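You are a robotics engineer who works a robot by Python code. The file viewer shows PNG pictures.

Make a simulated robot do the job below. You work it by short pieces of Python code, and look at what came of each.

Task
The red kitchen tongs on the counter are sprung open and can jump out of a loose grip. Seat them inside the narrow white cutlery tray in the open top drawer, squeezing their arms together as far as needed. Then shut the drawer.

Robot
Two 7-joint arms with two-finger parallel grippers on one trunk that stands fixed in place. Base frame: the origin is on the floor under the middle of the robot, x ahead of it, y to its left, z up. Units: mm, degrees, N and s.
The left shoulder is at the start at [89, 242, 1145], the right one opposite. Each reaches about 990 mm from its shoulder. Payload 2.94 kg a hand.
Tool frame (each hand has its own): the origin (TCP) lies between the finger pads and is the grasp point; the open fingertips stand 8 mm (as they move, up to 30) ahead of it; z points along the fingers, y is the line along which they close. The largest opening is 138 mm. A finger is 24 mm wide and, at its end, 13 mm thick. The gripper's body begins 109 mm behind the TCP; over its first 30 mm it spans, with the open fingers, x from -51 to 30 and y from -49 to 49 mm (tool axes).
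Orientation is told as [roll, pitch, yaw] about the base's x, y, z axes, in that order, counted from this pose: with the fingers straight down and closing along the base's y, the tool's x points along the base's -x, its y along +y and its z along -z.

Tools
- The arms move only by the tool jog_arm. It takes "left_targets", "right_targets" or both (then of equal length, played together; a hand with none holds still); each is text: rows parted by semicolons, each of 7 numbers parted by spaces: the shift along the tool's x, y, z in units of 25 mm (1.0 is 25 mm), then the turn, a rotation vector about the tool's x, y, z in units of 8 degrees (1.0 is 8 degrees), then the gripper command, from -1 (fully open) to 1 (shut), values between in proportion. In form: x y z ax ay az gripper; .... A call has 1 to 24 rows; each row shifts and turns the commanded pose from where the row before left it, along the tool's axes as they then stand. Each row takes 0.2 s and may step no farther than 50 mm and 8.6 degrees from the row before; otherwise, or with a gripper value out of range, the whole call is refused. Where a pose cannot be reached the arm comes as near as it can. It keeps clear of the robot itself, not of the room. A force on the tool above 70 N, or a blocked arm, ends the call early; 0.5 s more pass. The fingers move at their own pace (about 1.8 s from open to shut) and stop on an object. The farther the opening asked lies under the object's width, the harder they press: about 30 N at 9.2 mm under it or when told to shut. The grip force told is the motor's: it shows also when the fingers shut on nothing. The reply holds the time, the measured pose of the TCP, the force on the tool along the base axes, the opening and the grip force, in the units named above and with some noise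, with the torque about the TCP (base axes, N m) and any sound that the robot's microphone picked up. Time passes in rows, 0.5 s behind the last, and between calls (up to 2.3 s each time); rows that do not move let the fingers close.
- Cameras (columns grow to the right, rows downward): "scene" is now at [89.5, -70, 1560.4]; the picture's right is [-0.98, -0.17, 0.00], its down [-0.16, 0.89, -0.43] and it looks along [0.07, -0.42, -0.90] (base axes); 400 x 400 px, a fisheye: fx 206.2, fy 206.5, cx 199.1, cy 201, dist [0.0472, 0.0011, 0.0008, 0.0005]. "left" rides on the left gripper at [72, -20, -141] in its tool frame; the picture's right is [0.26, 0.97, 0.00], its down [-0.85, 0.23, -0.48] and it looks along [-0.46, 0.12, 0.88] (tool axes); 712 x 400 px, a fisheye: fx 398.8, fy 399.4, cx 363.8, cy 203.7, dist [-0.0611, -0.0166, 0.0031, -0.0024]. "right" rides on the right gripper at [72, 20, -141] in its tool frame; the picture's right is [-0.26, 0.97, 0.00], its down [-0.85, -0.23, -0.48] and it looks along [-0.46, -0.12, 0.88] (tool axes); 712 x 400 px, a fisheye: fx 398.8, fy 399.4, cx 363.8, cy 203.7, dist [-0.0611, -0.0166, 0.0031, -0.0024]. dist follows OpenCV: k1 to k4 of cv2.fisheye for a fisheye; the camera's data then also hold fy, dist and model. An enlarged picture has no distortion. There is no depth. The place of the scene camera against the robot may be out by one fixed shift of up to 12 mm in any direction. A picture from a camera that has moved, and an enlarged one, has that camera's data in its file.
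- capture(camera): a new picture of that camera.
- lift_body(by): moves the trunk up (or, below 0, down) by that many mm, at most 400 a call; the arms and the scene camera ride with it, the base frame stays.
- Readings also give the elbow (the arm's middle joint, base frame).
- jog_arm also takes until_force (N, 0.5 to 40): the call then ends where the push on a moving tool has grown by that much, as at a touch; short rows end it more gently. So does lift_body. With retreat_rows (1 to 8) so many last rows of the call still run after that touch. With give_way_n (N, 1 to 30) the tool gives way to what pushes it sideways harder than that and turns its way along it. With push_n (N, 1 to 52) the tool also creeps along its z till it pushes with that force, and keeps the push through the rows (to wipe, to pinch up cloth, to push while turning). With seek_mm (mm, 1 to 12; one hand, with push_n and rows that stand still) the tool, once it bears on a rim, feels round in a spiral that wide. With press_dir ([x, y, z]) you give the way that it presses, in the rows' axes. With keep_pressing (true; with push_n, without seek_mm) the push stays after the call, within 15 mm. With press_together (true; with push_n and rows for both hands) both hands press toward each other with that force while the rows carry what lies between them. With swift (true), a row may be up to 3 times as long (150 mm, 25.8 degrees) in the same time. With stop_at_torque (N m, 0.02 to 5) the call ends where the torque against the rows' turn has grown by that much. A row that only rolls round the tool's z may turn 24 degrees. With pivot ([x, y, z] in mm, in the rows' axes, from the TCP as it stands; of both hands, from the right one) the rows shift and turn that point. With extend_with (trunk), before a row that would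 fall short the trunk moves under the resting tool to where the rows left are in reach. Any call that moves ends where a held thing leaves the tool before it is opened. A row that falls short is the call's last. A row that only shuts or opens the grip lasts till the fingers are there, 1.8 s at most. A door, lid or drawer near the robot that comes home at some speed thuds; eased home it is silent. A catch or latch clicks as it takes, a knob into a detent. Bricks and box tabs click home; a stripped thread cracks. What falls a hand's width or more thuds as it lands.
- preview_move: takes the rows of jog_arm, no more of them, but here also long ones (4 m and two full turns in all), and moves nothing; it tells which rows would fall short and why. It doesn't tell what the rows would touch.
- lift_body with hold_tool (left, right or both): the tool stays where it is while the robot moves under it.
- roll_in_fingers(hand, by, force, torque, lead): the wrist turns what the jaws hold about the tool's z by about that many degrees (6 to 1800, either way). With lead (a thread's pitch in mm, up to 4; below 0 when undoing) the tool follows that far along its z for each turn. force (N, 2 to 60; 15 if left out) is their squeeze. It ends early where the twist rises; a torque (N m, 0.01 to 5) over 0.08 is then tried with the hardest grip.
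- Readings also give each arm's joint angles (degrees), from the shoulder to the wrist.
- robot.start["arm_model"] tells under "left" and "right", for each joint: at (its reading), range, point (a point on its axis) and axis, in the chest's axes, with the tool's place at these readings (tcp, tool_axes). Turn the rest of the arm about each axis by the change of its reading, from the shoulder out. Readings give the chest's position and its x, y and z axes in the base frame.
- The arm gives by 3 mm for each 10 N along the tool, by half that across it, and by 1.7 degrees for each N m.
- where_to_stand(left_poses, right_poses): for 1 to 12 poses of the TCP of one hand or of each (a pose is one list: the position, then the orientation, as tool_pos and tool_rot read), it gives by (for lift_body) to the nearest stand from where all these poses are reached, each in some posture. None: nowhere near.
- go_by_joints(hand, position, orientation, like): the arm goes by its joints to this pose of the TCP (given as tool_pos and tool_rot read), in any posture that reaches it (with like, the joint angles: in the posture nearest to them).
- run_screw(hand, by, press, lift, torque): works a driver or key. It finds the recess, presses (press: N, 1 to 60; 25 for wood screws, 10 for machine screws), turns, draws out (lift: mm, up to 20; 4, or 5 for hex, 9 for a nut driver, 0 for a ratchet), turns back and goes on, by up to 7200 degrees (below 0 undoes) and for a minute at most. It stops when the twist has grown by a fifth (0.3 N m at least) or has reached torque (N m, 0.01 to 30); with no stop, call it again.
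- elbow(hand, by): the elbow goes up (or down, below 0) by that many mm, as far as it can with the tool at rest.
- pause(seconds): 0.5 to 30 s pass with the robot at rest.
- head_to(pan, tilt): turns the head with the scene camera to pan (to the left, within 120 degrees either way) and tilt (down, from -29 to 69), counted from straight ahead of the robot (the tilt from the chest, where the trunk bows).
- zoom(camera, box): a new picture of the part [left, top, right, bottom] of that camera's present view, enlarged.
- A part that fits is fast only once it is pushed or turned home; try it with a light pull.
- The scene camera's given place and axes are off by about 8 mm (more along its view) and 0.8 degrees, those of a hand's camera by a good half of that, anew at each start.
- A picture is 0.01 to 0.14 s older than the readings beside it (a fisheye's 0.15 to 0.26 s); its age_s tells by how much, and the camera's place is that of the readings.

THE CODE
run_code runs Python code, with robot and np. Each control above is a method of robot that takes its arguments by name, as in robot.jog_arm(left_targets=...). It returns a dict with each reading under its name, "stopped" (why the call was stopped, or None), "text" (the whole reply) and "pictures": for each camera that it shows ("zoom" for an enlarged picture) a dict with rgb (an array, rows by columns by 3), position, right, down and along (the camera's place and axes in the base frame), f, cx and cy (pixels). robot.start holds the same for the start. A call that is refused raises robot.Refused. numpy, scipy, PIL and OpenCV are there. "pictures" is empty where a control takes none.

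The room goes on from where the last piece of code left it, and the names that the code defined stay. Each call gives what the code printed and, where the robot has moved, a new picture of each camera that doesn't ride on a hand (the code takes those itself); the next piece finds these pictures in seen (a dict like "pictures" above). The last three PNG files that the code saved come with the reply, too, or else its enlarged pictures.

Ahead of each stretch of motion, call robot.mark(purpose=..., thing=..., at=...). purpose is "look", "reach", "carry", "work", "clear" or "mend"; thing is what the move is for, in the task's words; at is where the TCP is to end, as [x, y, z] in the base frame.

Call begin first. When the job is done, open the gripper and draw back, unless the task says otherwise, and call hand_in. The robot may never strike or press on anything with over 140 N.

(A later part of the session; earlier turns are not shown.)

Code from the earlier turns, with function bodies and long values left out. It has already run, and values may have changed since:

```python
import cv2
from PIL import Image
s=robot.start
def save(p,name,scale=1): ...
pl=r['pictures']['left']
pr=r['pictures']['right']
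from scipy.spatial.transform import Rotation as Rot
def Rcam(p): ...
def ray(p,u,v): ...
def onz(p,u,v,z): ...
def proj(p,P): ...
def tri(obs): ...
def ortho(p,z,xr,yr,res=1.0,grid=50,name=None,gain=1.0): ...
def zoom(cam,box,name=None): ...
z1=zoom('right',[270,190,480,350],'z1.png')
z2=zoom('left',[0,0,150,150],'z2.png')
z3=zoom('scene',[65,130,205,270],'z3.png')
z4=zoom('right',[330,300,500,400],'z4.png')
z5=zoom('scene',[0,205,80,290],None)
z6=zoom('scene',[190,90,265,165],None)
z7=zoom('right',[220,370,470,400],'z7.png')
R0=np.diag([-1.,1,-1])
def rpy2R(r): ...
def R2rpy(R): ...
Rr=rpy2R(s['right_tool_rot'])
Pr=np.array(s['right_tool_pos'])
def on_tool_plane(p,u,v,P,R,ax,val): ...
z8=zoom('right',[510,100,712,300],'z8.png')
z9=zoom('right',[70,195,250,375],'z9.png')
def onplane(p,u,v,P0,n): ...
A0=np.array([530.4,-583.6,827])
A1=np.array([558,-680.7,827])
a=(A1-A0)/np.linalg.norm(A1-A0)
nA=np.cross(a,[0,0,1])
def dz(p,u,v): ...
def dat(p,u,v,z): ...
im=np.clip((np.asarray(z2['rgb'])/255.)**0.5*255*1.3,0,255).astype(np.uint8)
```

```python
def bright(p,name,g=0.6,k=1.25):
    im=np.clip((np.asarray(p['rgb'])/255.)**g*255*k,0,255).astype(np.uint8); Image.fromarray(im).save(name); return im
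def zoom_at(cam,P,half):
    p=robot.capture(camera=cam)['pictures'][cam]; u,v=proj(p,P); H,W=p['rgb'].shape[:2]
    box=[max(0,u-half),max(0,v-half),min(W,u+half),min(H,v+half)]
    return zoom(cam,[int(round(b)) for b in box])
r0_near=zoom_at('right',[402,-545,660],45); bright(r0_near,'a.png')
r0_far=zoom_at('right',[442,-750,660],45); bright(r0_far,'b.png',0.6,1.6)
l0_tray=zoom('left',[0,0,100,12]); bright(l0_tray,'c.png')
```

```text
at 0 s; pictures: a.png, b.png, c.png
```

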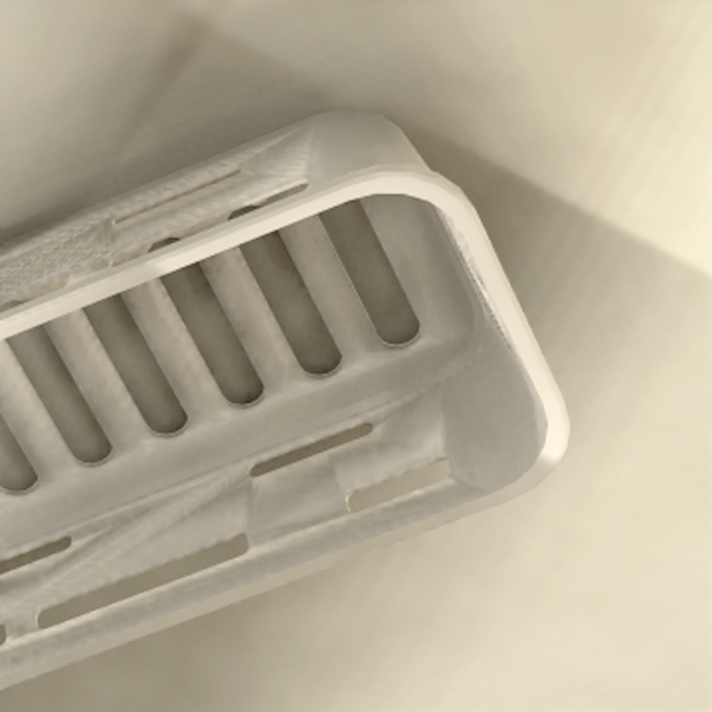

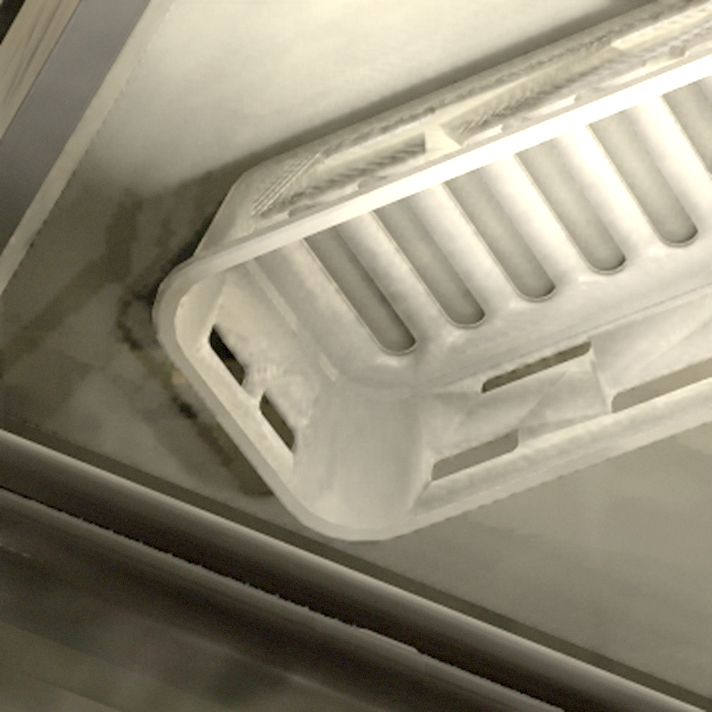

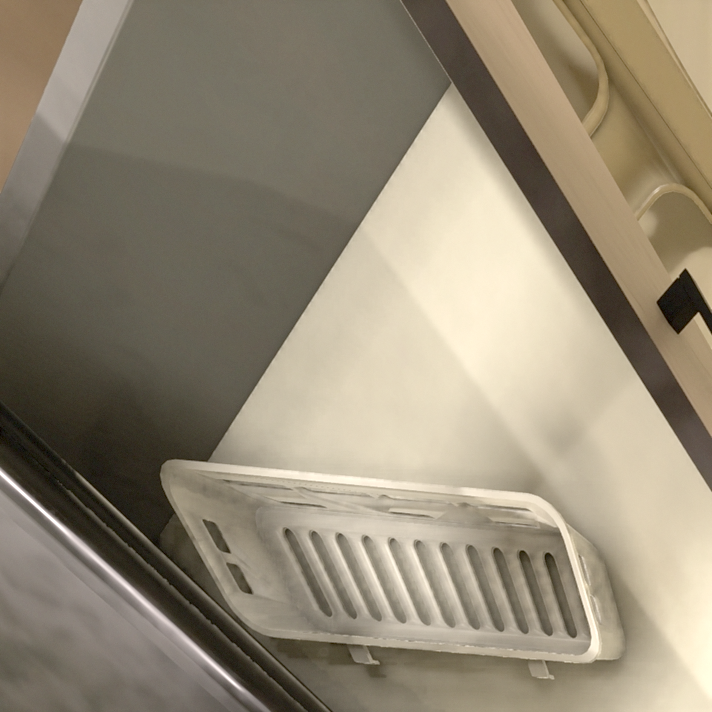

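```python
ez=np.array([0,0,1.])
def uvec(az): a=np.radians(az); return np.array([-np.sin(a),np.cos(a),0])
def Rtool(az,th):
    u=uvec(az); t=np.radians(th); z=-u*np.sin(t)-ez*np.cos(t); x=u*np.cos(t)-ez*np.sin(t)
    return np.stack([x,np.cross(z,x),z],1)
def gcmd(w): return float(np.clip(1-2*w/138,-1,1))
def seg(P0,Ra,P1,Rb,g0,g1,n,ease=True):
    out=[]; rv=Rot.from_matrix(Ra.T@Rb).as_rotvec()
    for i in range(1,n+1):
        t=i/n; k=(0.35*t+0.65*(3*t*t-2*t**3)) if ease else t
        out.append((np.array(P0)*(1-k)+np.array(P1)*k,Ra@Rot.from_rotvec(rv*k).as_matrix(),g0+(g1-g0)*t))
    return out
def rows(P,R,poses):
    L=[]
    for Q,S,g in poses:
        d=R.T@(Q-P)/25; rv=Rot.from_matrix(R.T@S).as_rotvec(degrees=True)/8
        L.append(' '.join('%.4f'%v for v in [*d,*rv,g])); P,R=Q,S
    return '; '.join(L)
state=dict(s)
def cur(h='right'): return np.array(state[h+'_tool_pos'],float),rpy2R(state[h+'_tool_rot'])
def go(poses,h='right',start=None,**kw):
    global state
    P,R=start if start is not None else cur(h)
    r=robot.jog_arm(**{h+'_targets':rows(P,R,poses)},**kw); state.update({k:v for k,v in r.items() if k!='pictures'})
    print('stopped:',r['stopped']); print('\n'.join(l for l in r['text'].split('\n') if not l.startswith('left' if h=='right' else 'right')))
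    return r
P,R=cur()
W1=(np.array([575,-640,985.]),Rtool(11.5,18),gcmd(80))
G=(np.array([591,-725,850.]),Rtool(11.5,38),gcmd(80))
Lf=(np.array([560,-680,910.]),Rtool(11.5,38),1)
E1=(np.array([385,-470,880.]),Rtool(10.5,38),1)
E2=(np.array([390,-490,760.]),Rtool(10.5,38),1)
E3=(np.array([424,-660,715.]),Rtool(10.5,38),1)
E4=(np.array([424,-660,665.]),Rtool(10.5,38),1)
print(robot.preview_move(right_targets=rows(P,R,[W1,G,Lf,E1,E2,E3,E4]))['text'])
path=seg(P,R,W1[0],W1[1],-1,W1[2],15)
print(robot.preview_move(right_targets=rows(P,R,path))['text'])
```

```text
every row is in reach
every row is in reach
at 0 s; pictures: scene
```

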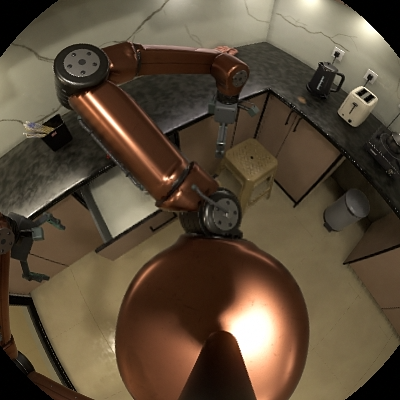

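```python
robot.mark(purpose='reach',thing='red kitchen tongs',at=[590,-720,850])
r=go(path)
r1=robot.capture(camera='right')['pictures']['right']; save(r1,'a.png',1.5)
P1,R1=cur()
r1_t=zoom_at('right',[588,-690,830],170); bright(r1_t,'b.png')
```

```text
stopped: None
t: 3.8
right_tool_pos: [574.8, -640.7, 983.3]
right_tool_rot: [-0.1, -17.9, -78.4]
right_wrist_force: [0.9, 0.1, -0.4]
right_ft_torque: [-0.01, 0.01, 0.0]
right_grip_width: 79.9
right_grip_force: 0.1
right_joint angles: [103.9, 15.0, 103.0, 73.7, -97.6, -78.2, 10.7]
right_elbow: [461.5, -232.4, 1186.4]
right joints allow a turn about the tool's z of: [160.0, -200.0]
trunk travel left (down, up): [-298.0, 436.0]
chest position: [45.2, -1.0, 1127.0]
chest axes: [[0.9924, 0.0, -0.1231], [0.0, 1.0, 0.0002], [0.1231, -0.0002, 0.9924]]
head pan, tilt: [-79.9, 64.8]
at 4 s; pictures: scene, a.png, b.png
```

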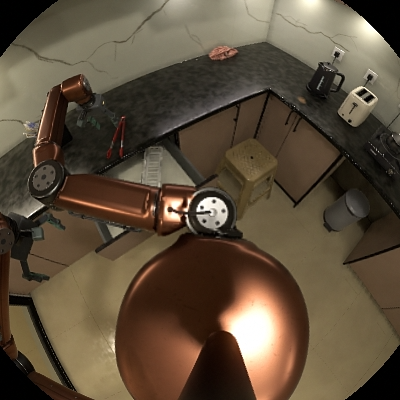

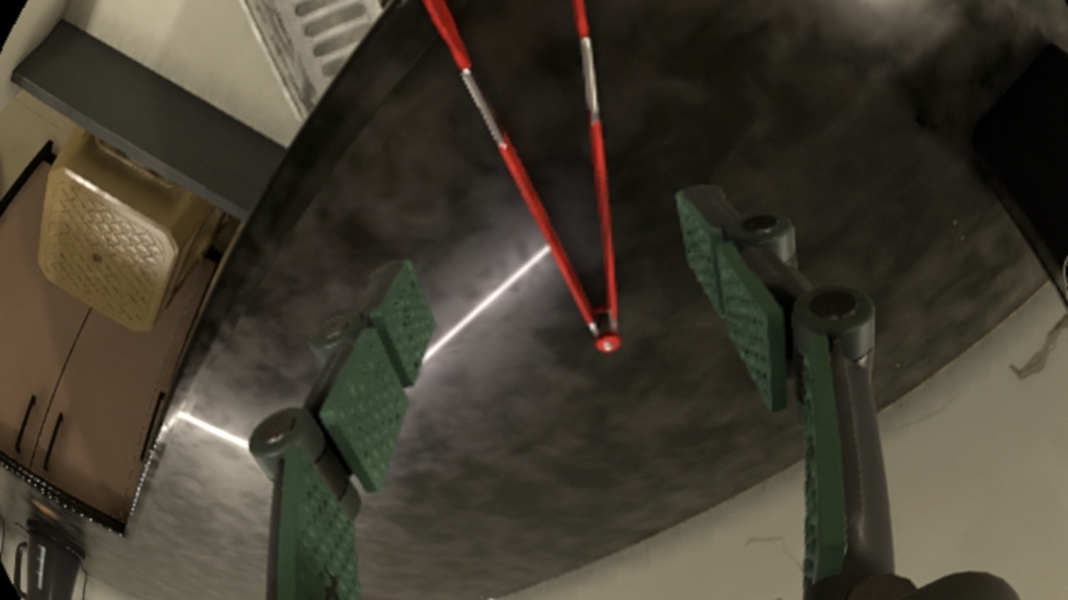

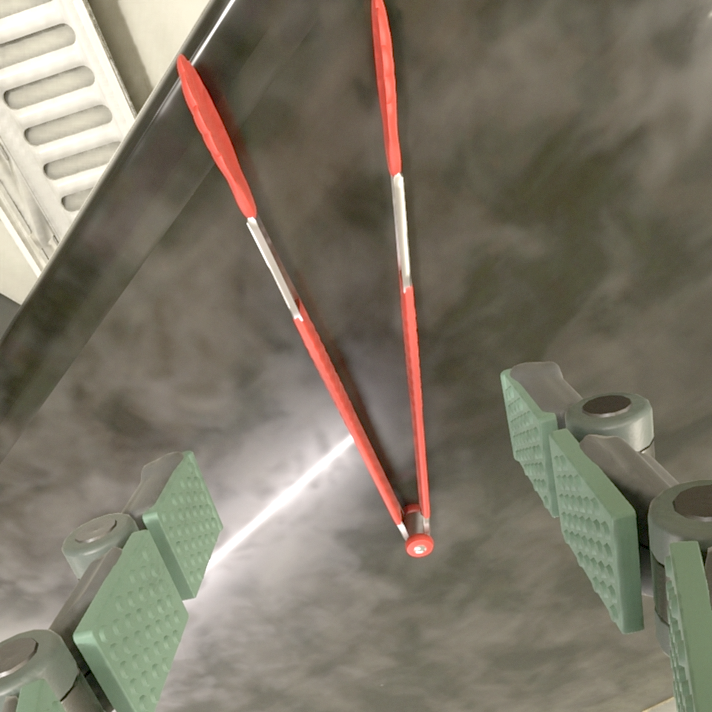

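```python
r1_h=zoom_at('right',[608,-810,830],40); bright(r1_h,'a.png')
r1_tip=zoom('right',[100,0,460,60]); bright(r1_tip,'b.png',0.7,1.1)
s1=zoom('scene',[95,108,175,188]); 
im=bright(s1,'c.png'); Image.fromarray(im).resize((1000,1000),Image.LANCZOS).save('c.png')
```

```text
at 4 s; pictures: a.png, b.png, c.png
```

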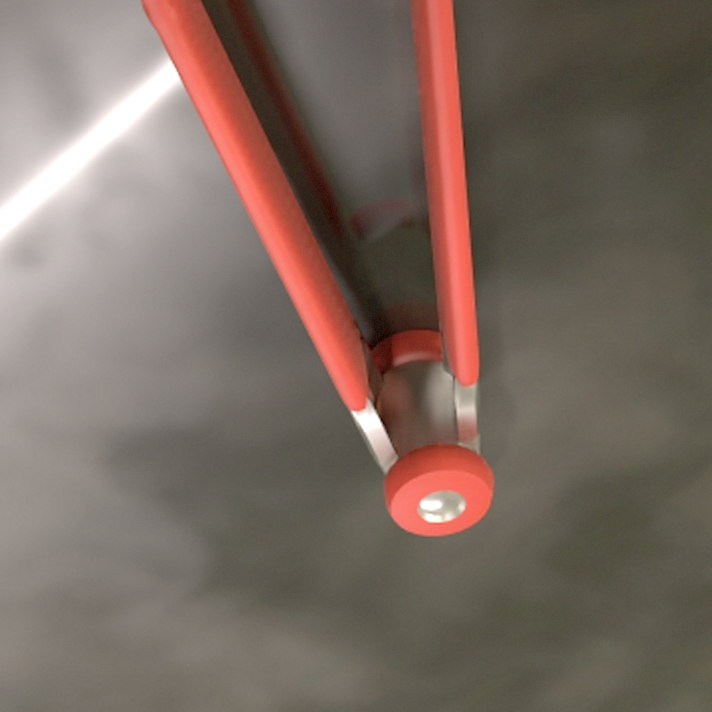

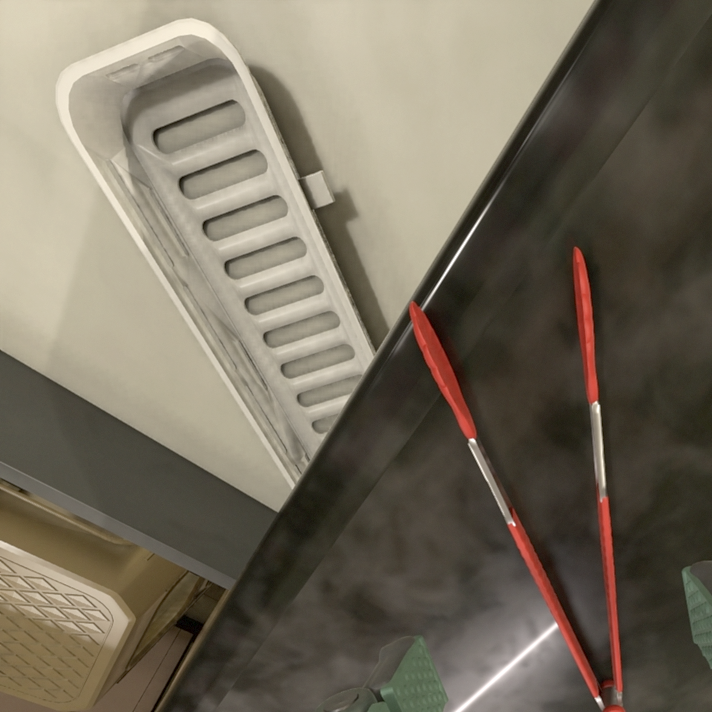

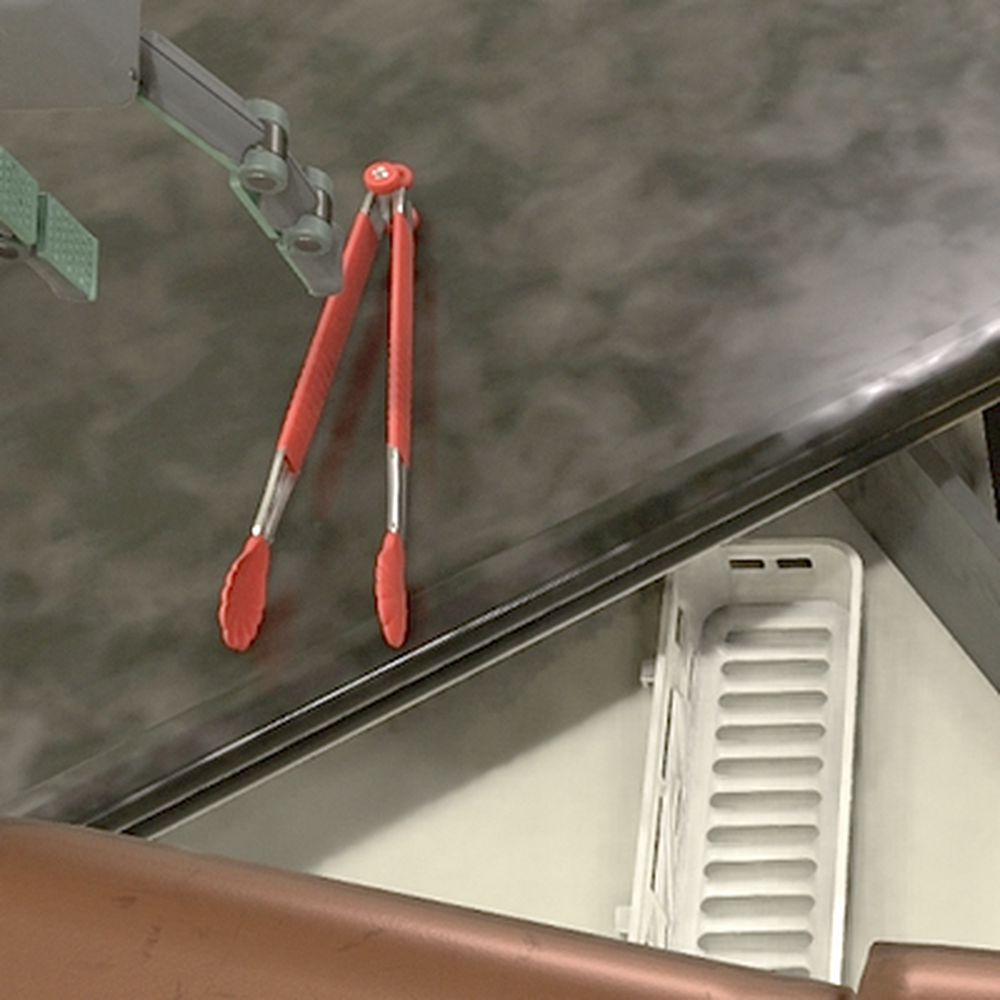

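```python
from scipy.optimize import least_squares
def corr(p,c):
    q=dict(p); Rc=Rcam(p); U,_,Vt=np.linalg.svd(Rc); Rc=U@Vt
    q['position']=p['position']+Rc@c[:3]; Rn=Rc@Rot.from_rotvec(np.radians(c[3:6])).as_matrix()
    q['right'],q['down'],q['along']=Rn.T; return q
obs={
'tipA':[('r',z4,410,517),('l',z2,211,534),('r',r1_tip,413,302),('s',s1,396/2.5-.3,643/2.5-.3)],
'tipB':[('r',z4,472,613),('l',z2,256,615),('r',r1_tip,577,247),('s',s1,238/2.5-.3,645/2.5-.3)],
'hA':[('r',z4,182,625),('l',z2,73,536),('r',r1_t,299,320),('s',s1,394/2.5-.3,447/2.5-.3)],
'hB':[('r',z4,235,683),('l',z2,116,598),('r',r1_t,406,291),('s',s1,281/2.5-.3,450/2.5-.3)],
'eA':[('r',z7,249,515),('r',r1_h,358,409),('s',s1,398/2.5-.3,212/2.5-.3)],
'cap':[('r',z7,214,520),('r',r1_h,442,507),('s',s1,381/2.5-.3,174/2.5-.3)],
'slotA':[('r',r0_far,227,355),('l',l0_tray,217,537),('s',s1,794/2.5-.3,563/2.5-.3)],
'slotB':[('r',r0_far,277,423),('l',l0_tray,240,578),('s',s1,746/2.5-.3,564/2.5-.3)],
'f12p':[('r',r0_far,406,351),('l',l0_tray,331,617),('s',s1,724/2.5-.3,637/2.5-.3)],
'f12m':[('l',l0_tray,286,528),('s',s1,831/2.5-.3,636/2.5-.3)],
'f1p':[('r',r0_near,406,343),('r',r1_tip,243,111)],
'f2p':[('r',r0_near,328,373),('r',r1_tip,265,161),('l',l0_tray,575,638)],
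'f3p':[('r',r0_near,251,403),('r',r1_tip,286,206),('l',l0_tray,550,636),('s',s1,812/2.5-.3,941/2.5-.3)],
'f5p':[('r',r0_near,99,462),('r',r1_tip,323,284),('l',l0_tray,501,632),('s',s1,816/2.5-.3,870/2.5-.3)],
'f2m':[('r',r1_tip,179,187),('l',l0_tray,548,553)],
'f5m':[('r',r1_tip,245,305),('l',l0_tray,471,545),('s',s1,704/2.5-.3,871/2.5-.3)],
}
fing=[(z8,(42,228),Pr,Rr,12,69,0),(z9,(603,96),Pr,Rr,12,-69,0),(z8,(46,328),Pr,Rr,-12,69,0),(z9,(655,198),Pr,Rr,-12,-69,0),
      (r1_t,(500,374),P1,R1,12,40,1),(r1_t,(192,451),P1,R1,12,-40,1),(r1_t,(514,455),P1,R1,-12,40,1),(r1_t,(223,527),P1,R1,-12,-40,1)]
def BA(obs,fing):
    names=list(obs); X0=np.array([tri([(p,u,v) for c,p,u,v in obs[n]])[0] for n in names]); nf=1+max(f[-1] for f in fing)
    def res(x):
        C={'r':x[:6],'l':x[6:12],'s':x[12:18]}; zt=x[18:18+nf]; X=x[18+nf:].reshape(-1,3); out=[]
        for i,n in enumerate(names):
            for c,p,u,v in obs[n]:
                q=corr(p,C[c]); d=ray(q,u,v); e=X[i]-q['position']; out+=list((e-d*(d@e))/0.8)
        for p,uv,Pt,Rt,fx,fy,k in fing:
            q=corr(p,C['r']); d=ray(q,*uv); e=Pt+Rt@np.array([fx,fy,zt[k]])-q['position']; out+=list((e-d*(d@e))/1.5)
        out.append((zt[0]-8)/2)
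        for c,(a,b) in dict(r=(3.5,.4),l=(3.5,.4),s=(8,.7)).items(): out+=list(C[c][:3]/a)+list(C[c][3:]/b)
        return np.array(out)
    sol=least_squares(res,np.r_[np.zeros(18),np.full(nf,15.),X0.ravel()]); x=sol.x
    C={'r':x[:6],'l':x[6:12],'s':x[12:18]}; X=dict(zip(names,x[18+nf:].reshape(-1,3)))
    print('cost',sol.cost,C,'tips z',x[18:18+nf])
    for n in names: print(n,X[n],tri([(corr(p,C[c]),u,v) for c,p,u,v in obs[n]])[1])
    return C,X
C,X=BA(obs,fing)
for p,uv,Pt,Rt,fx,fy,k in fing: print(fx,fy,on_tool_plane(corr(p,C['r']),*uv,Pt,Rt,0,fx))
for n,uv in dict(tip_out=(556,363),kn_c=(606,404),kn_out=(652,407),kn_in=(565,416),kn_c2=(96,529),kn_out2=(62,545)).items(): print(n,on_tool_plane(corr(r1_t,C['r']),*uv,P1,R1,0,12))
```

```text
cost 2664.371152024689 {'r': array([ 0.47,  0.87,  1.95, -0.89, -0.87, -1.62]), 'l': array([-37.96, -13.47, -11.78,   0.81,   2.53,  -1.73]), 's': array([-35.08,  29.19,  89.43,   2.95,  -0.01,   4.33])} tips z [ 0.59 18.81]
tipA [ 530.9  -585.33  838.34] [2.2, 0.6, 1.0, 2.3]
tipB [ 591.41 -572.26  840.22] [2.0, 2.6, 1.8, 5.3]
hA [ 560.79 -679.01  846.87] [1.5, 3.0, 2.0, 1.4]
hB [ 604.46 -668.92  847.65] [0.4, 3.4, 1.6, 3.2]
eA [ 599.53 -809.88  852.02] [4.8, 3.7, 3.8]
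cap [ 614.77 -838.86  846.58] [3.3, 2.8, 0.7]
slotA [ 455.27 -796.36  665.87] [3.0, 3.9, 6.1]
slotB [ 478.27 -790.44  667.42] [2.3, 3.3, 5.3]
f12p [ 487.61 -762.3   640.86] [3.6, 4.1, 7.4]
f12m [ 430.06 -743.12  671.64] [0.0, 0.0]
f1p [ 424.35 -536.2   645.52] [1.4, 1.4]
f2p [ 430.31 -557.65  649.99] [3.6, 2.7, 5.1]
f3p [ 428.83 -580.43  647.45] [4.3, 6.1, 10.8, 17.4]
f5p [ 437.6  -620.33  646.62] [5.2, 5.8, 12.0, 19.4]
f2m [ 383.44 -562.41  667.88] [0.3, 0.3]
f5m [ 419.5  -586.88  716.57] [21.6, 22.3, 25.9]
12 69 [12.   66.71  0.24]
12 -69 [ 12.   -65.22  -9.67]
-12 69 [-12.    66.78   0.17]
-12 -69 [-12.   -67.08  -7.12]
12 40 [12.   40.21 19.89]
12 -40 [ 12.   -38.8   15.27]
-12 40 [-12.    41.01  22.85]
-12 -40 [-12.   -39.18  16.6 ]
tip_out [12.   53.38 18.7 ]
kn_c [ 12.    56.48 -10.2 ]
kn_out [ 12.    63.39 -16.03]
kn_in [ 12.    48.   -11.65]
kn_c2 [ 12.   -52.93 -17.34]
kn_out2 [ 12.   -59.2  -21.46]
at 4 s; pictures: none, as the robot has not moved
```

```python
obs['f3p'][-1]=('s',s1,698/2.5-.3,942/2.5-.3)
obs['f5p'][-1]=('s',s1,704/2.5-.3,871/2.5-.3)
obs['f5m'][-1]=('s',s1,816/2.5-.3,870/2.5-.3)
C,X=BA(obs,fing)
for p,uv,Pt,Rt,fx,fy,k in fing: print(fx,fy,on_tool_plane(corr(p,C['r']),*uv,Pt,Rt,0,fx))
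for n,uv in dict(tip_out=(556,363),kn_c=(606,404),kn_out=(652,407),kn_in=(565,416),kn_c2=(96,529),kn_out2=(62,545)).items(): print(n,on_tool_plane(corr(r1_t,C['r']),*uv,P1,R1,0,12))
```

```text
cost 43.915529857016345 {'r': array([-2.46, -1.17,  5.65, -0.02,  0.08, -0.38]), 'l': array([-0.65,  2.79, -0.38, -0.26,  0.28,  0.27]), 's': array([-10.61,   1.08,   1.43,   0.46,   1.52,   0.66])} tips z [ 6.19 28.44]
tipA [ 532.73 -584.78  821.38] [1.0, 1.3, 0.1, 1.0]
tipB [ 597.33 -571.25  822.54] [1.0, 1.2, 1.2, 1.9]
hA [ 561.95 -681.2   831.94] [0.3, 0.5, 0.6, 0.7]
hB [ 608.2  -670.92  832.38] [1.6, 1.5, 0.4, 0.8]
eA [ 605.76 -816.99  832.95] [0.7, 1.0, 1.0]
cap [ 622.13 -846.87  826.27] [1.6, 1.9, 2.9]
slotA [ 441.09 -789.01  654.51] [0.4, 0.3, 0.6]
slotB [ 465.36 -783.57  655.1 ] [0.8, 0.5, 0.3]
f12p [ 476.09 -755.56  625.73] [0.3, 0.6, 0.7]
f12m [ 420.04 -767.24  625.29] [0.3, 0.3]
f1p [ 430.33 -529.48  624.42] [0.1, 0.1]
f2p [ 434.55 -550.2   624.45] [0.1, 0.5, 0.5]
f3p [ 439.21 -570.78  624.98] [0.6, 0.8, 0.3, 1.0]
f5p [ 447.74 -612.02  624.98] [0.5, 0.2, 0.7, 0.7]
f2m [ 379.95 -559.15  627.31] [0.3, 0.3]
f5m [ 391.87 -620.63  626.52] [0.7, 0.8, 0.2]
12 69 [12.   68.42  6.99]
12 -69 [ 12.   -69.14   4.14]
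-12 69 [-12.    67.84   6.1 ]
-12 -69 [-12.   -70.06   5.06]
12 40 [12.   41.91 29.12]
12 -40 [ 12.   -40.58  29.04]
-12 40 [-12.    42.35  30.88]
-12 -40 [-12.   -40.44  28.49]
tip_out [12.   55.36 27.07]
kn_c [12.   57.54 -3.34]
kn_out [12.   64.35 -9.77]
kn_in [12.   48.86 -4.4 ]
kn_c2 [ 12.  -56.2  -4.9]
kn_out2 [ 12.   -62.93  -8.93]
at 4 s; pictures: none, as the robot has not moved
```

```python
del obs['cap']
import io,contextlib
with contextlib.redirect_stdout(io.StringIO()): C,X=BA(obs,fing)
print(C); print({k:v for k,v in X.items()})
cr=lambda p:corr(p,C['r']); cl=lambda p:corr(p,C['l']); cs=lambda p:corr(p,C['s'])
def lmap(p,O,e1,e2,r1,r2,res=0.3,grid=10,g=0.6,k=1.2):
    a=np.arange(r1[0],r1[1],res); b=np.arange(r2[1],r2[0],-res); A,B=np.meshgrid(a,b)
    Pts=np.array(O)+A[...,None]*e1+B[...,None]*e2; uv=proj(p,Pts).astype(np.float32)
    im=cv2.remap(np.asarray(p['rgb']).astype(np.uint8),uv[...,0],uv[...,1],cv2.INTER_CUBIC)
    im=np.clip((im/255.)**g*255*k,0,255).astype(np.uint8).copy(); ov=im.copy()
    xs=range(int(np.ceil(r1[0]/grid)*grid),int(r1[1]),grid); ys=range(int(np.ceil(r2[0]/grid)*grid),int(r2[1]),grid)
    for x in xs: c=int(round((x-r1[0])/res)); cv2.line(ov,(c,0),(c,im.shape[0]),(0,0,255) if x%50==0 else (0,200,255),1)
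    for y in ys: c=int(round((r2[1]-y)/res)); cv2.line(ov,(0,c),(im.shape[1],c),(0,0,255) if y%50==0 else (0,200,255),1)
    im=cv2.addWeighted(im,0.7,ov,0.3,0)
    for x in xs:
        if x%20==0: cv2.putText(im,str(x),(int(round((x-r1[0])/res))+1,11),0,0.35,(255,255,0),1)
    for y in ys: cv2.putText(im,str(y),(1,int(round((r2[1]-y)/res))-1),0,0.35,(255,255,0),1)
    return im
for z in (834,837,840): print('cap',z,onz(cr(r1_h),442,507,z),onz(cs(s1),381/2.5-.3,174/2.5-.3,z))
eB=onz(cr(r1_h),467,384,X['eA'][2]); print('eB',eB)
Tm=(X['tipA']+X['tipB'])/2; Em=(X['eA']+eB)/2; d=Tm-Em; azT=np.degrees(np.arctan2(-d[0],d[1])); print('tongs az',azT,Tm,Em)
uT=uvec(azT); vT=np.cross(uT,ez)
a=lmap(cr(r1_tip),[Tm[0],Tm[1],822],-uT,vT,(-20,290),(-50,50))
b=lmap(cr(r1_t),[Tm[0],Tm[1],830],-uT,vT,(-20,290),(-50,50))
aA=X['eA']-X['tipA']; aA[2]=0; aA/=np.linalg.norm(aA)
c=lmap(cr(z7),[*X['tipA'][:2],0],aA,ez,(-20,290),(785,855))
Image.fromarray(np.vstack([a,b,c])).save('a.png')
d=X['f1p']-X['f12p']; azY=np.degrees(np.arctan2(-d[0],d[1])); uY=uvec(azY); vY=np.cross(uY,ez)
Yc=(X['f1p']+X['f12p'])/2-vY*28; print('tray az',azY,Yc)
ims=[lmap(p,[Yc[0],Yc[1],669],-uY,vY,(-165,165),(-60,60)) for p in (cr(z1),cr(r1_tip),cl(l0_tray))]
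Image.fromarray(np.vstack(ims)).save('b.png')
ims=[lmap(p,[Yc[0],Yc[1],627],-uY,vY,(-165,165),(-60,60),k=1.05) for p in (cr(z1),cr(r1_tip),cs(s1))]
Image.fromarray(np.vstack(ims)).save('c.png')
```

```text
{'r': array([-2.21, -1.27,  6.51,  0.01,  0.06, -0.3 ]), 'l': array([-0.46,  1.78, -0.97, -0.3 ,  0.4 ,  0.16]), 's': array([-3.38, -1.47, -0.68,  0.35,  1.23,  0.31])}
{'tipA': array([ 533.14, -585.21,  820.17]), 'tipB': array([ 598.03, -571.67,  821.13]), 'hA': array([ 562.6 , -681.73,  830.76]), 'hB': array([ 609.05, -671.46,  831.07]), 'eA': array([ 606.64, -817.59,  831.86]), 'slotA': array([ 442.15, -789.97,  652.53]), 'slotB': array([ 466.49, -784.49,  653.07]), 'f12p': array([ 477.18, -756.35,  623.66]), 'f12m': array([ 420.99, -767.89,  623.75]), 'f1p': array([ 430.76, -529.66,  623.14]), 'f2p': array([ 434.91, -550.39,  623.13]), 'f3p': array([ 439.45, -571.02,  623.47]), 'f5p': array([ 448.08, -612.31,  623.49]), 'f2m': array([ 380.26, -559.28,  626.1 ]), 'f5m': array([ 392.04, -621.09,  624.95])}
cap 834 [ 618.92 -837.93  834.  ] [ 621.58 -838.22  834.  ]
cap 837 [ 618.37 -834.3   837.  ] [ 619.4  -835.05  837.  ]
cap 840 [ 617.81 -830.68  840.  ] [ 617.22 -831.89  840.  ]
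eB [ 622.17 -813.27  831.86]
tongs az 11.639982184727755 [ 565.58 -578.44  820.65] [ 614.4  -815.43  831.86]
tray az 11.573732057054377 [ 426.54 -648.62  623.4 ]
at 4 s; pictures: a.png, b.png, c.png
```

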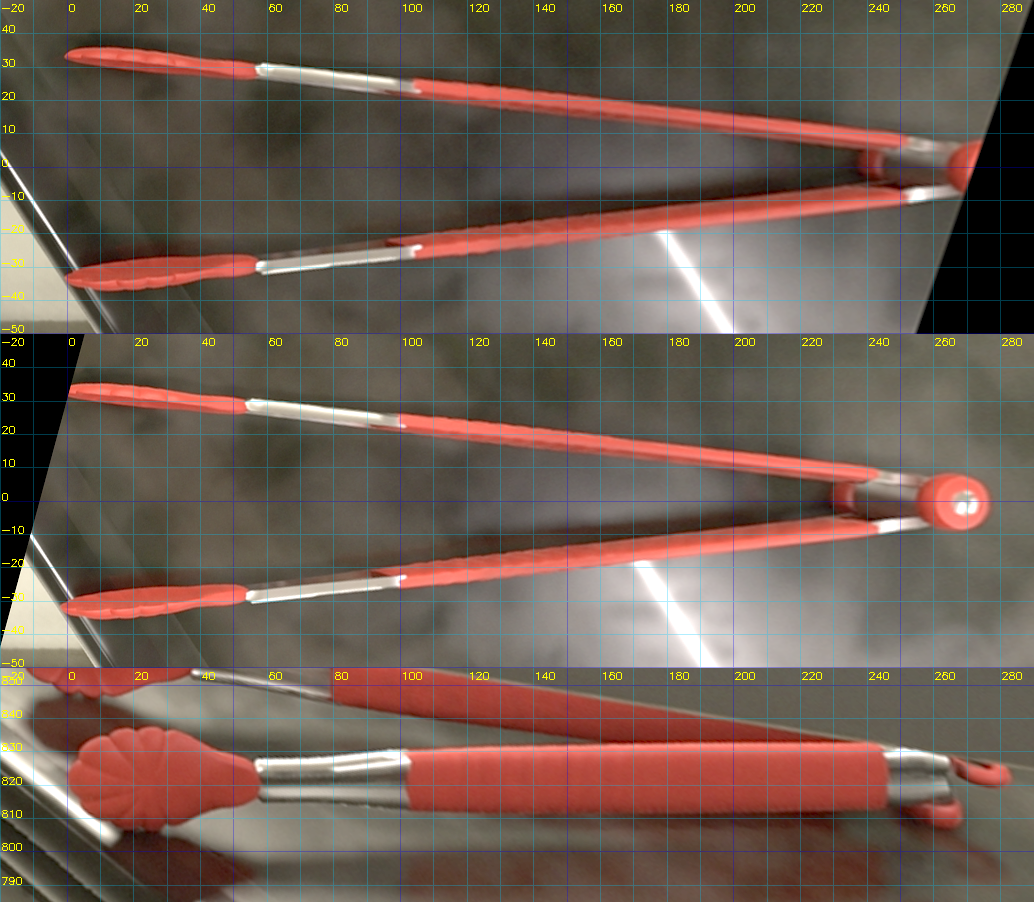

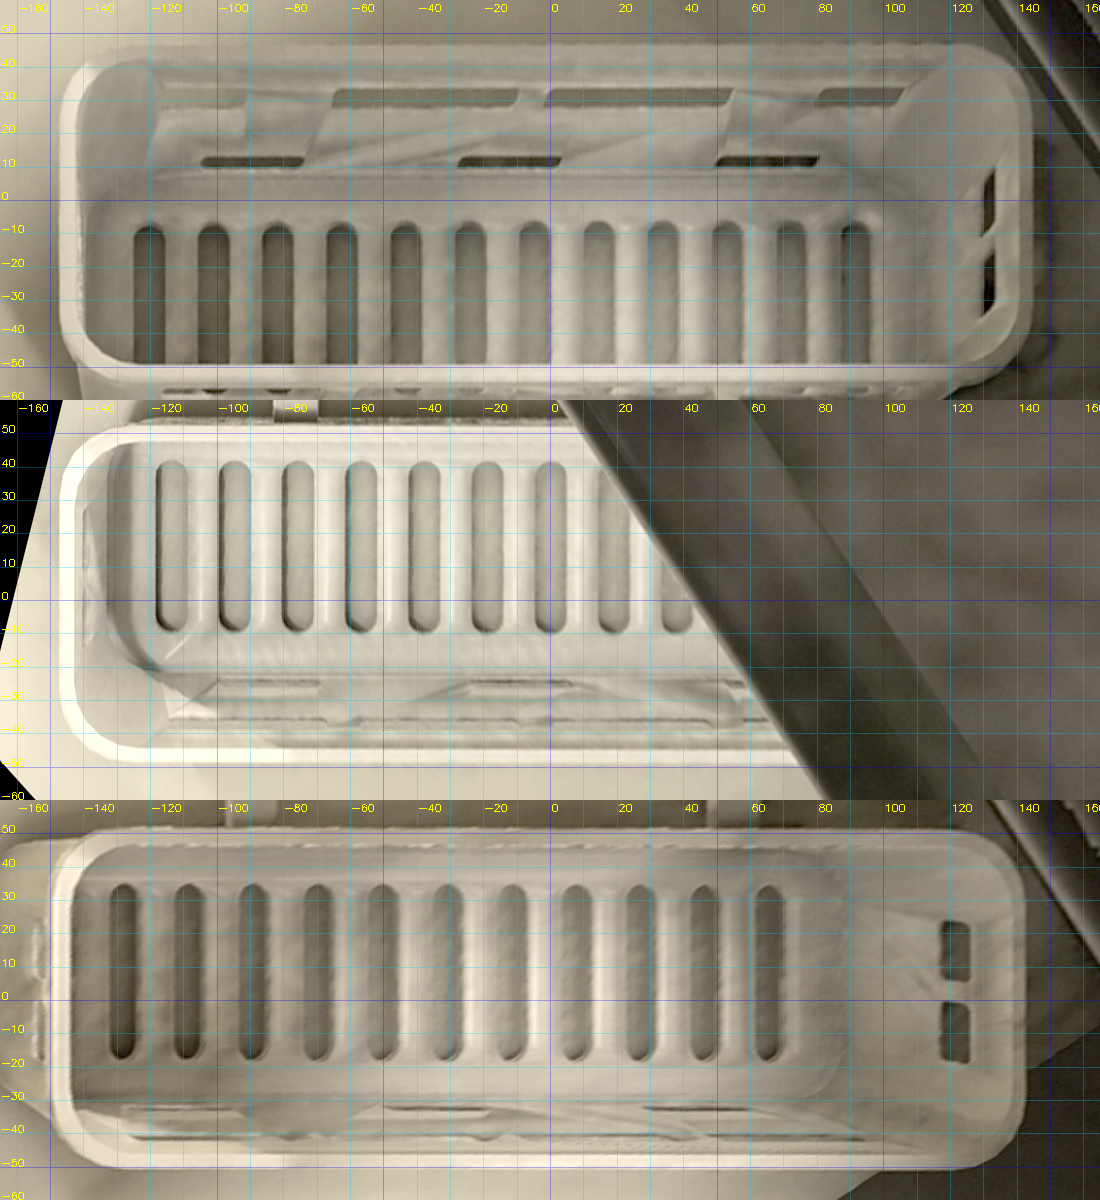

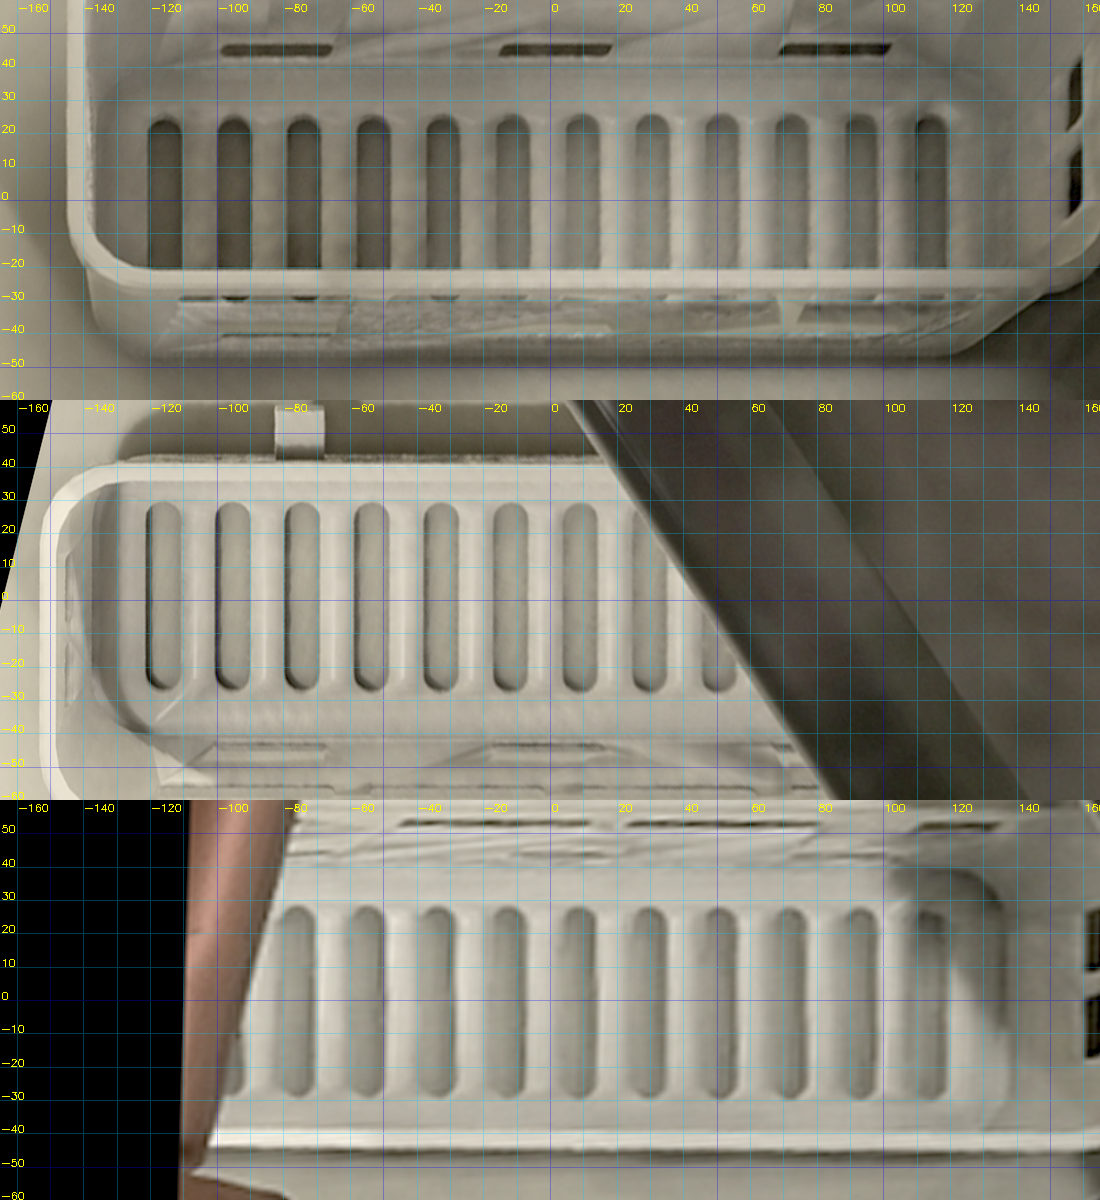

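```python
for uv in [(595,0),(375,355),(276,512),(165,700)]:
    Q=onz(cr(r1_tip),*uv,795); print('edge',Q,(Q[0]-Q[1])/2**.5)
for z in (760,770,780,790):
    print(z,'lowest edge seen', dat(cr(z7),300,172,z),dat(cr(z7),680,333,z),dat(cl(l0_tray),265,636,z),dat(cs(s1),720/2.5,548/2.5,z),'| front top inner',dat(cr(pr),515/1.5,127/1.5,z),dat(cl(z2),330,62,z),dat(cs(z3),150,305,z))
print('front corner',tri([(cs(z3),113,342),(cl(pl),465/1.5,107/1.5)]),tri([(cs(z3),108,335),(cl(pl),446/1.5,117/1.5)]),tri([(cs(z3),161,359),(cl(pl),487/1.5,76/1.5)]))
print('handle end',tri([(cs(z3),270,281),(cl(z2),612,391)]),tri([(cs(z3),332,239),(cl(z2),502,196),(cr(pr),783/1.5,217/1.5)]))
q=cs(z6)
for n,uv,y in [('tip',(292,738),82),('kn1',(300,685),92),('body fl',(250,378),49),('body fr',(445,398),49),('body bl',(262,225),49),('body br',(475,240),49),('box f',(195,292),20),('box b',(198,192),20),('box far',(216,128),-20),('ring l',(280,120),0),('ring r',(508,135),0),('cam lo',(625,321),30),('cam out',(706,245),30),('cam in',(576,258),30)]:
    print(n,on_tool_plane(q,uv[0]/2,uv[1]/2,Pr,Rr,1,y))
s2=zoom('scene',[50,65,130,145]); im=bright(s2,'c.png'); Image.fromarray(im).resize((800,800),Image.LANCZOS).save('c.png')
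```

```text
edge [ 608.81 -509.12  795.  ] 790.4959799616709
edge [ 507.69 -609.93  795.  ] 790.2744371307149
edge [ 433.49 -682.92  795.  ] 789.4199543054392
edge [ 299.78 -820.05  795.  ] 791.8380803799306
760 lowest edge seen 803.4374248140905 807.6299981033708 805.9112428906174 808.921763185318 | front top inner 482.13555584909705 485.1725739952634 489.08154002610854
770 lowest edge seen 793.529578668164 797.6185728124847 796.2502581637151 800.273221327875 | front top inner 480.1655966678312 482.8361392253027 484.42223695900606
780 lowest edge seen 783.6217325222376 787.6071475215986 786.5892734368127 791.6246794704318 | front top inner 478.1956374865653 480.499704455342 479.76293389190346
790 lowest edge seen 773.7138863763114 777.5957222307125 776.9282887099105 782.9761376129889 | front top inner 476.2256783052995 478.16326968538135 475.103630824801
front corner (array([ 515.74, -141.93,  768.18]), [0.6, 0.6]) (array([ 525.22, -151.85,  772.61]), [2.1, 2.1]) (array([ 513.95, -142.82,  582.71]), [0.0, 0.0])
handle end (array([ 320.01, -293.86,  703.32]), [1.3, 1.3]) (array([ 225.54, -393.28,  698.4 ]), [3.9, 3.1, 2.4])
tip [-1.54 82.    6.04]
kn1 [ -2.06  92.   -35.25]
body fl [ -31.93   49.   -120.85]
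body fr [  27.2    49.   -122.98]
body bl [ -33.18   49.   -174.16]
body br [  25.53   49.   -177.93]
box f [ -53.2    20.   -124.75]
box b [ -54.39   20.   -159.52]
box far [ -53.98  -20.   -151.33]
ring l [ -33.78    0.   -170.93]
ring r [  31.87    0.   -175.03]
cam lo [  75.35   30.   -142.51]
cam out [  90.5   30.  -170.8]
cam in [  56.3    30.   -161.43]
at 4 s; pictures: c.png
```

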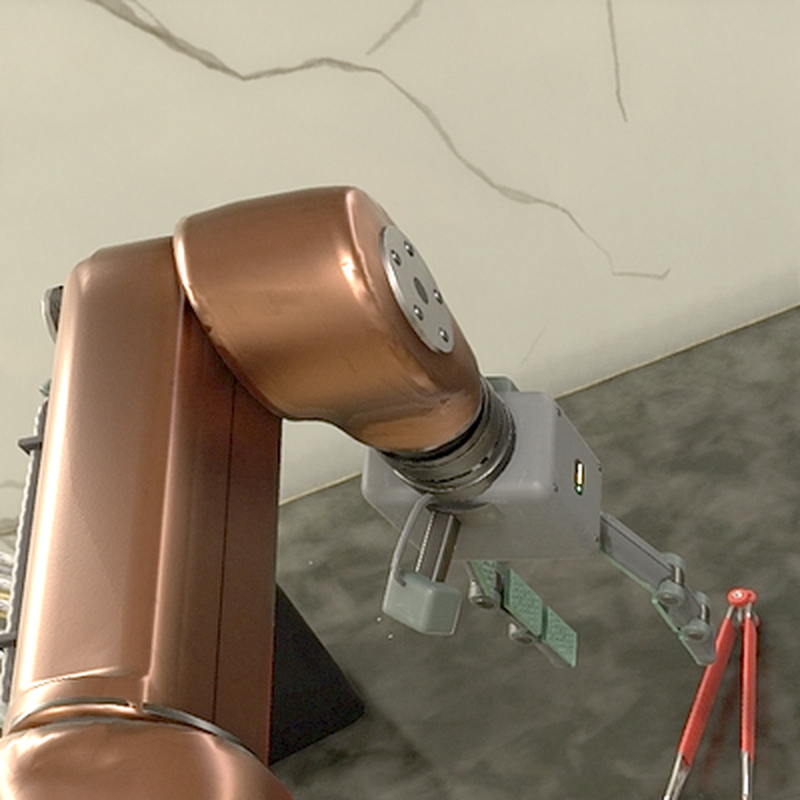

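```python
TH=38; Rg=Rtool(azT,TH); t=np.radians(TH)
zG=810.5+12*np.sin(t)+30*np.cos(t); sG=160-(zG-822)*np.tan(t)
Pg=np.array([*(Tm-uT*sG)[:2],zG]); print(Pg,sG)
P,R=cur()
robot.mark(purpose='reach',thing='red kitchen tongs',at=Pg.tolist())
cmd=(Pg+28*ez,Rg)
r=go(seg(W1[0],W1[1],*cmd,gcmd(80),gcmd(64),8),start=W1[:2])
print(cmd[0])
P2,R2=cur()
r2=robot.capture(camera='right')['pictures']['right']; save(r2,'a.png',1.5)
r2_t=zoom('right',[150,0,550,180]); bright(r2_t,'b.png',0.7,1.1)
r2_h=zoom_at('right',[612,-815,828],50); bright(r2_h,'c.png')
```

```text
[ 594.79 -720.21  841.53] 144.74285090746716
stopped: None
t: 6.0
right_tool_pos: [594.3, -721.8, 868.4]
right_tool_rot: [-0.1, -38.0, -78.4]
right_wrist_force: [-0.6, 0.7, 0.2]
right_ft_torque: [0.01, -0.03, -0.02]
right_grip_width: 65.7
right_grip_force: 0.0
right_joint angles: [88.1, 10.3, 104.0, 72.8, -88.4, -51.8, 15.3]
right_elbow: [458.6, -233.7, 1076.4]
right joints allow a turn about the tool's z of: [150.0, -190.0]
trunk travel left (down, up): [-298.0, 436.0]
chest position: [42.9, 0.2, 1128.4]
chest axes: [[0.9924, 0.0, -0.1227], [0.0, 1.0, 0.0003], [0.1227, -0.0003, 0.9924]]
head pan, tilt: [-79.9, 64.8]
[ 594.79 -720.21  869.53]
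at 6 s; pictures: scene, a.png, b.png, c.png
```

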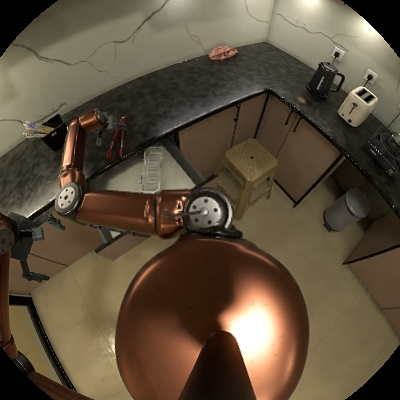

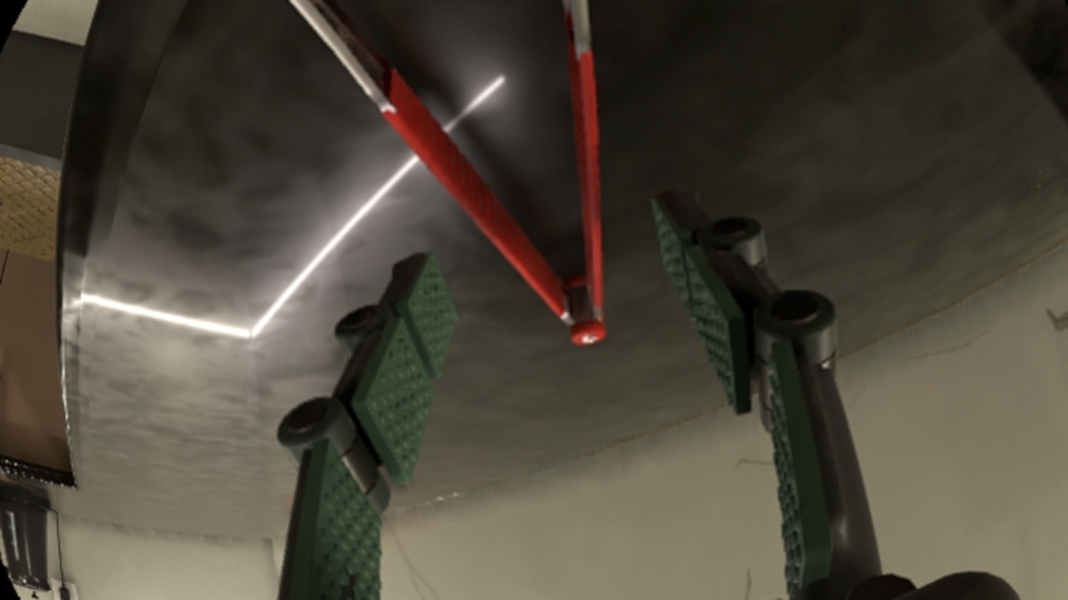

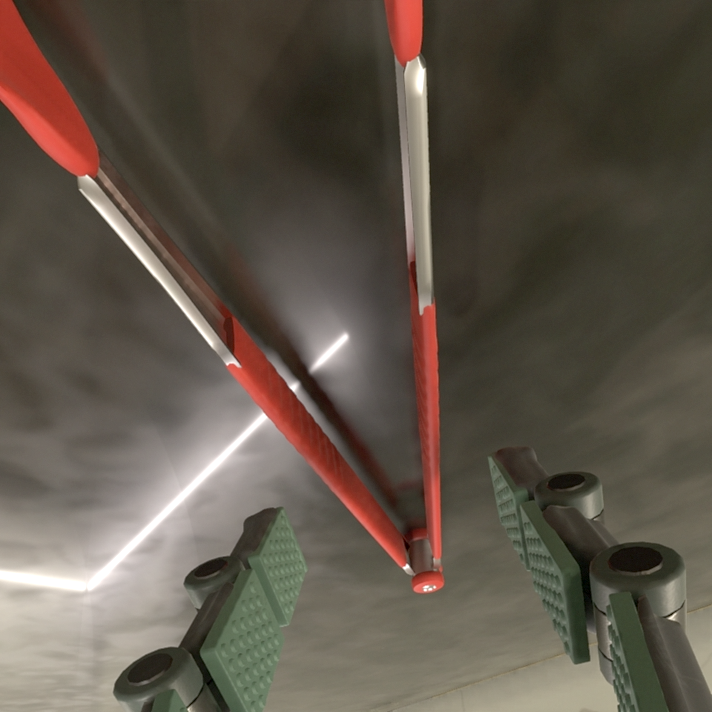

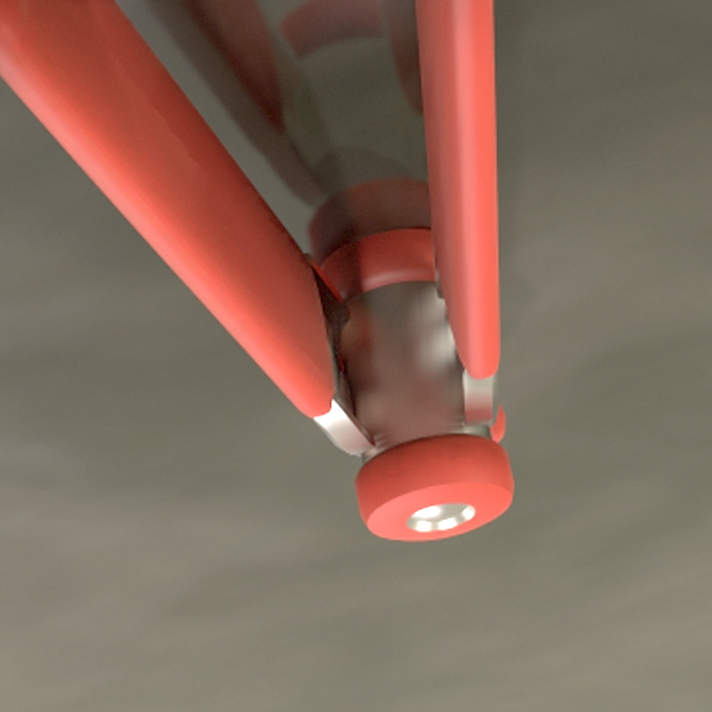

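```python
s3=zoom_at('scene',[619,-835,825],12); im=bright(s3,'a.png'); Image.fromarray(im).resize((800,800),Image.LANCZOS).save('a.png')
obs['hA'].append(('r',r2_t,235,366)); obs['hB'].append(('r',r2_t,425,308)); obs['eA'].append(('r',r2_h,318,416))
obs['eB']=[('r',r1_h,467,384),('r',r2_h,481,377)]
obs['cap']=[('r',r1_h,442,507),('r',r2_h,441,517),('s',s1,381/2.5-.3,174/2.5-.3)]
fing+=[(r2_t,(488,459),P2,R2,12,32.8,2),(r2_t,(283,507),P2,R2,12,-32.8,2),(r2_t,(307,570),P2,R2,-12,-32.8,2)]
C,X=BA(obs,fing)
Tm=(X['tipA']+X['tipB'])/2; d=Tm-X['cap']; azT=np.degrees(np.arctan2(-d[0],d[1])); uT=uvec(azT); vT=np.cross(uT,ez); print(azT,Tm,d@uT)
ims=[lmap(p,[Tm[0],Tm[1],822],-uT,vT,(220,300),(-30,30),0.15) for p in (cr(z7),cs(s3))]
ims2=[lmap(p,[Tm[0],Tm[1],0],-uT,ez,(220,300),(790,850),0.15) for p in (cr(z7),cs(s3))]
Image.fromarray(np.vstack([np.hstack(ims),np.hstack(ims2)])).save('b.png')
```

```text
cost 28.61871058589691 {'r': array([-2.4 , -1.21,  7.17,  0.08,  0.07, -0.25]), 'l': array([-0.7 ,  1.61, -0.59, -0.33,  0.42,  0.22]), 's': array([-3.94, -1.8 ,  0.08,  0.3 ,  1.26,  0.37])} tips z [ 6.91 29.21 28.85]
tipA [ 533.12 -585.51  819.04] [1.1, 1.3, 0.1, 1.0]
tipB [ 598.1  -572.04  819.95] [1.0, 1.1, 1.0, 1.6]
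hA [ 562.69 -682.29  829.42] [0.1, 0.4, 0.1, 0.6, 0.3]
hB [ 608.97 -671.92  829.84] [1.7, 1.5, 0.8, 1.4, 0.2]
eA [ 606.35 -818.06  830.47] [0.3, 0.4, 0.4, 0.4]
slotA [ 441.98 -790.17  651.04] [0.1, 0.1, 0.2]
slotB [ 466.34 -784.72  651.58] [0.5, 0.5, 0.1]
f12p [ 477.07 -756.57  622.14] [0.2, 0.5, 0.6]
f12m [ 420.83 -768.03  622.24] [0.2, 0.2]
f1p [ 430.78 -529.64  621.9 ] [0.3, 0.3]
f2p [ 434.92 -550.39  621.84] [0.1, 0.5, 0.5]
f3p [ 439.46 -571.06  622.19] [0.4, 0.7, 0.4, 0.7]
f5p [ 448.07 -612.39  622.13] [0.4, 0.2, 0.7, 0.7]
f2m [ 380.22 -559.2   624.86] [0.4, 0.4]
f5m [ 391.99 -621.09  623.65] [0.8, 0.7, 0.3]
eB [ 622.1  -814.7   830.06] [0.2, 0.2]
cap [ 618.18 -834.33  836.47] [0.1, 0.3, 0.2]
11.624375758641628 [ 565.61 -578.78  819.49] 260.90116142030644
at 6 s; pictures: a.png, b.png
```

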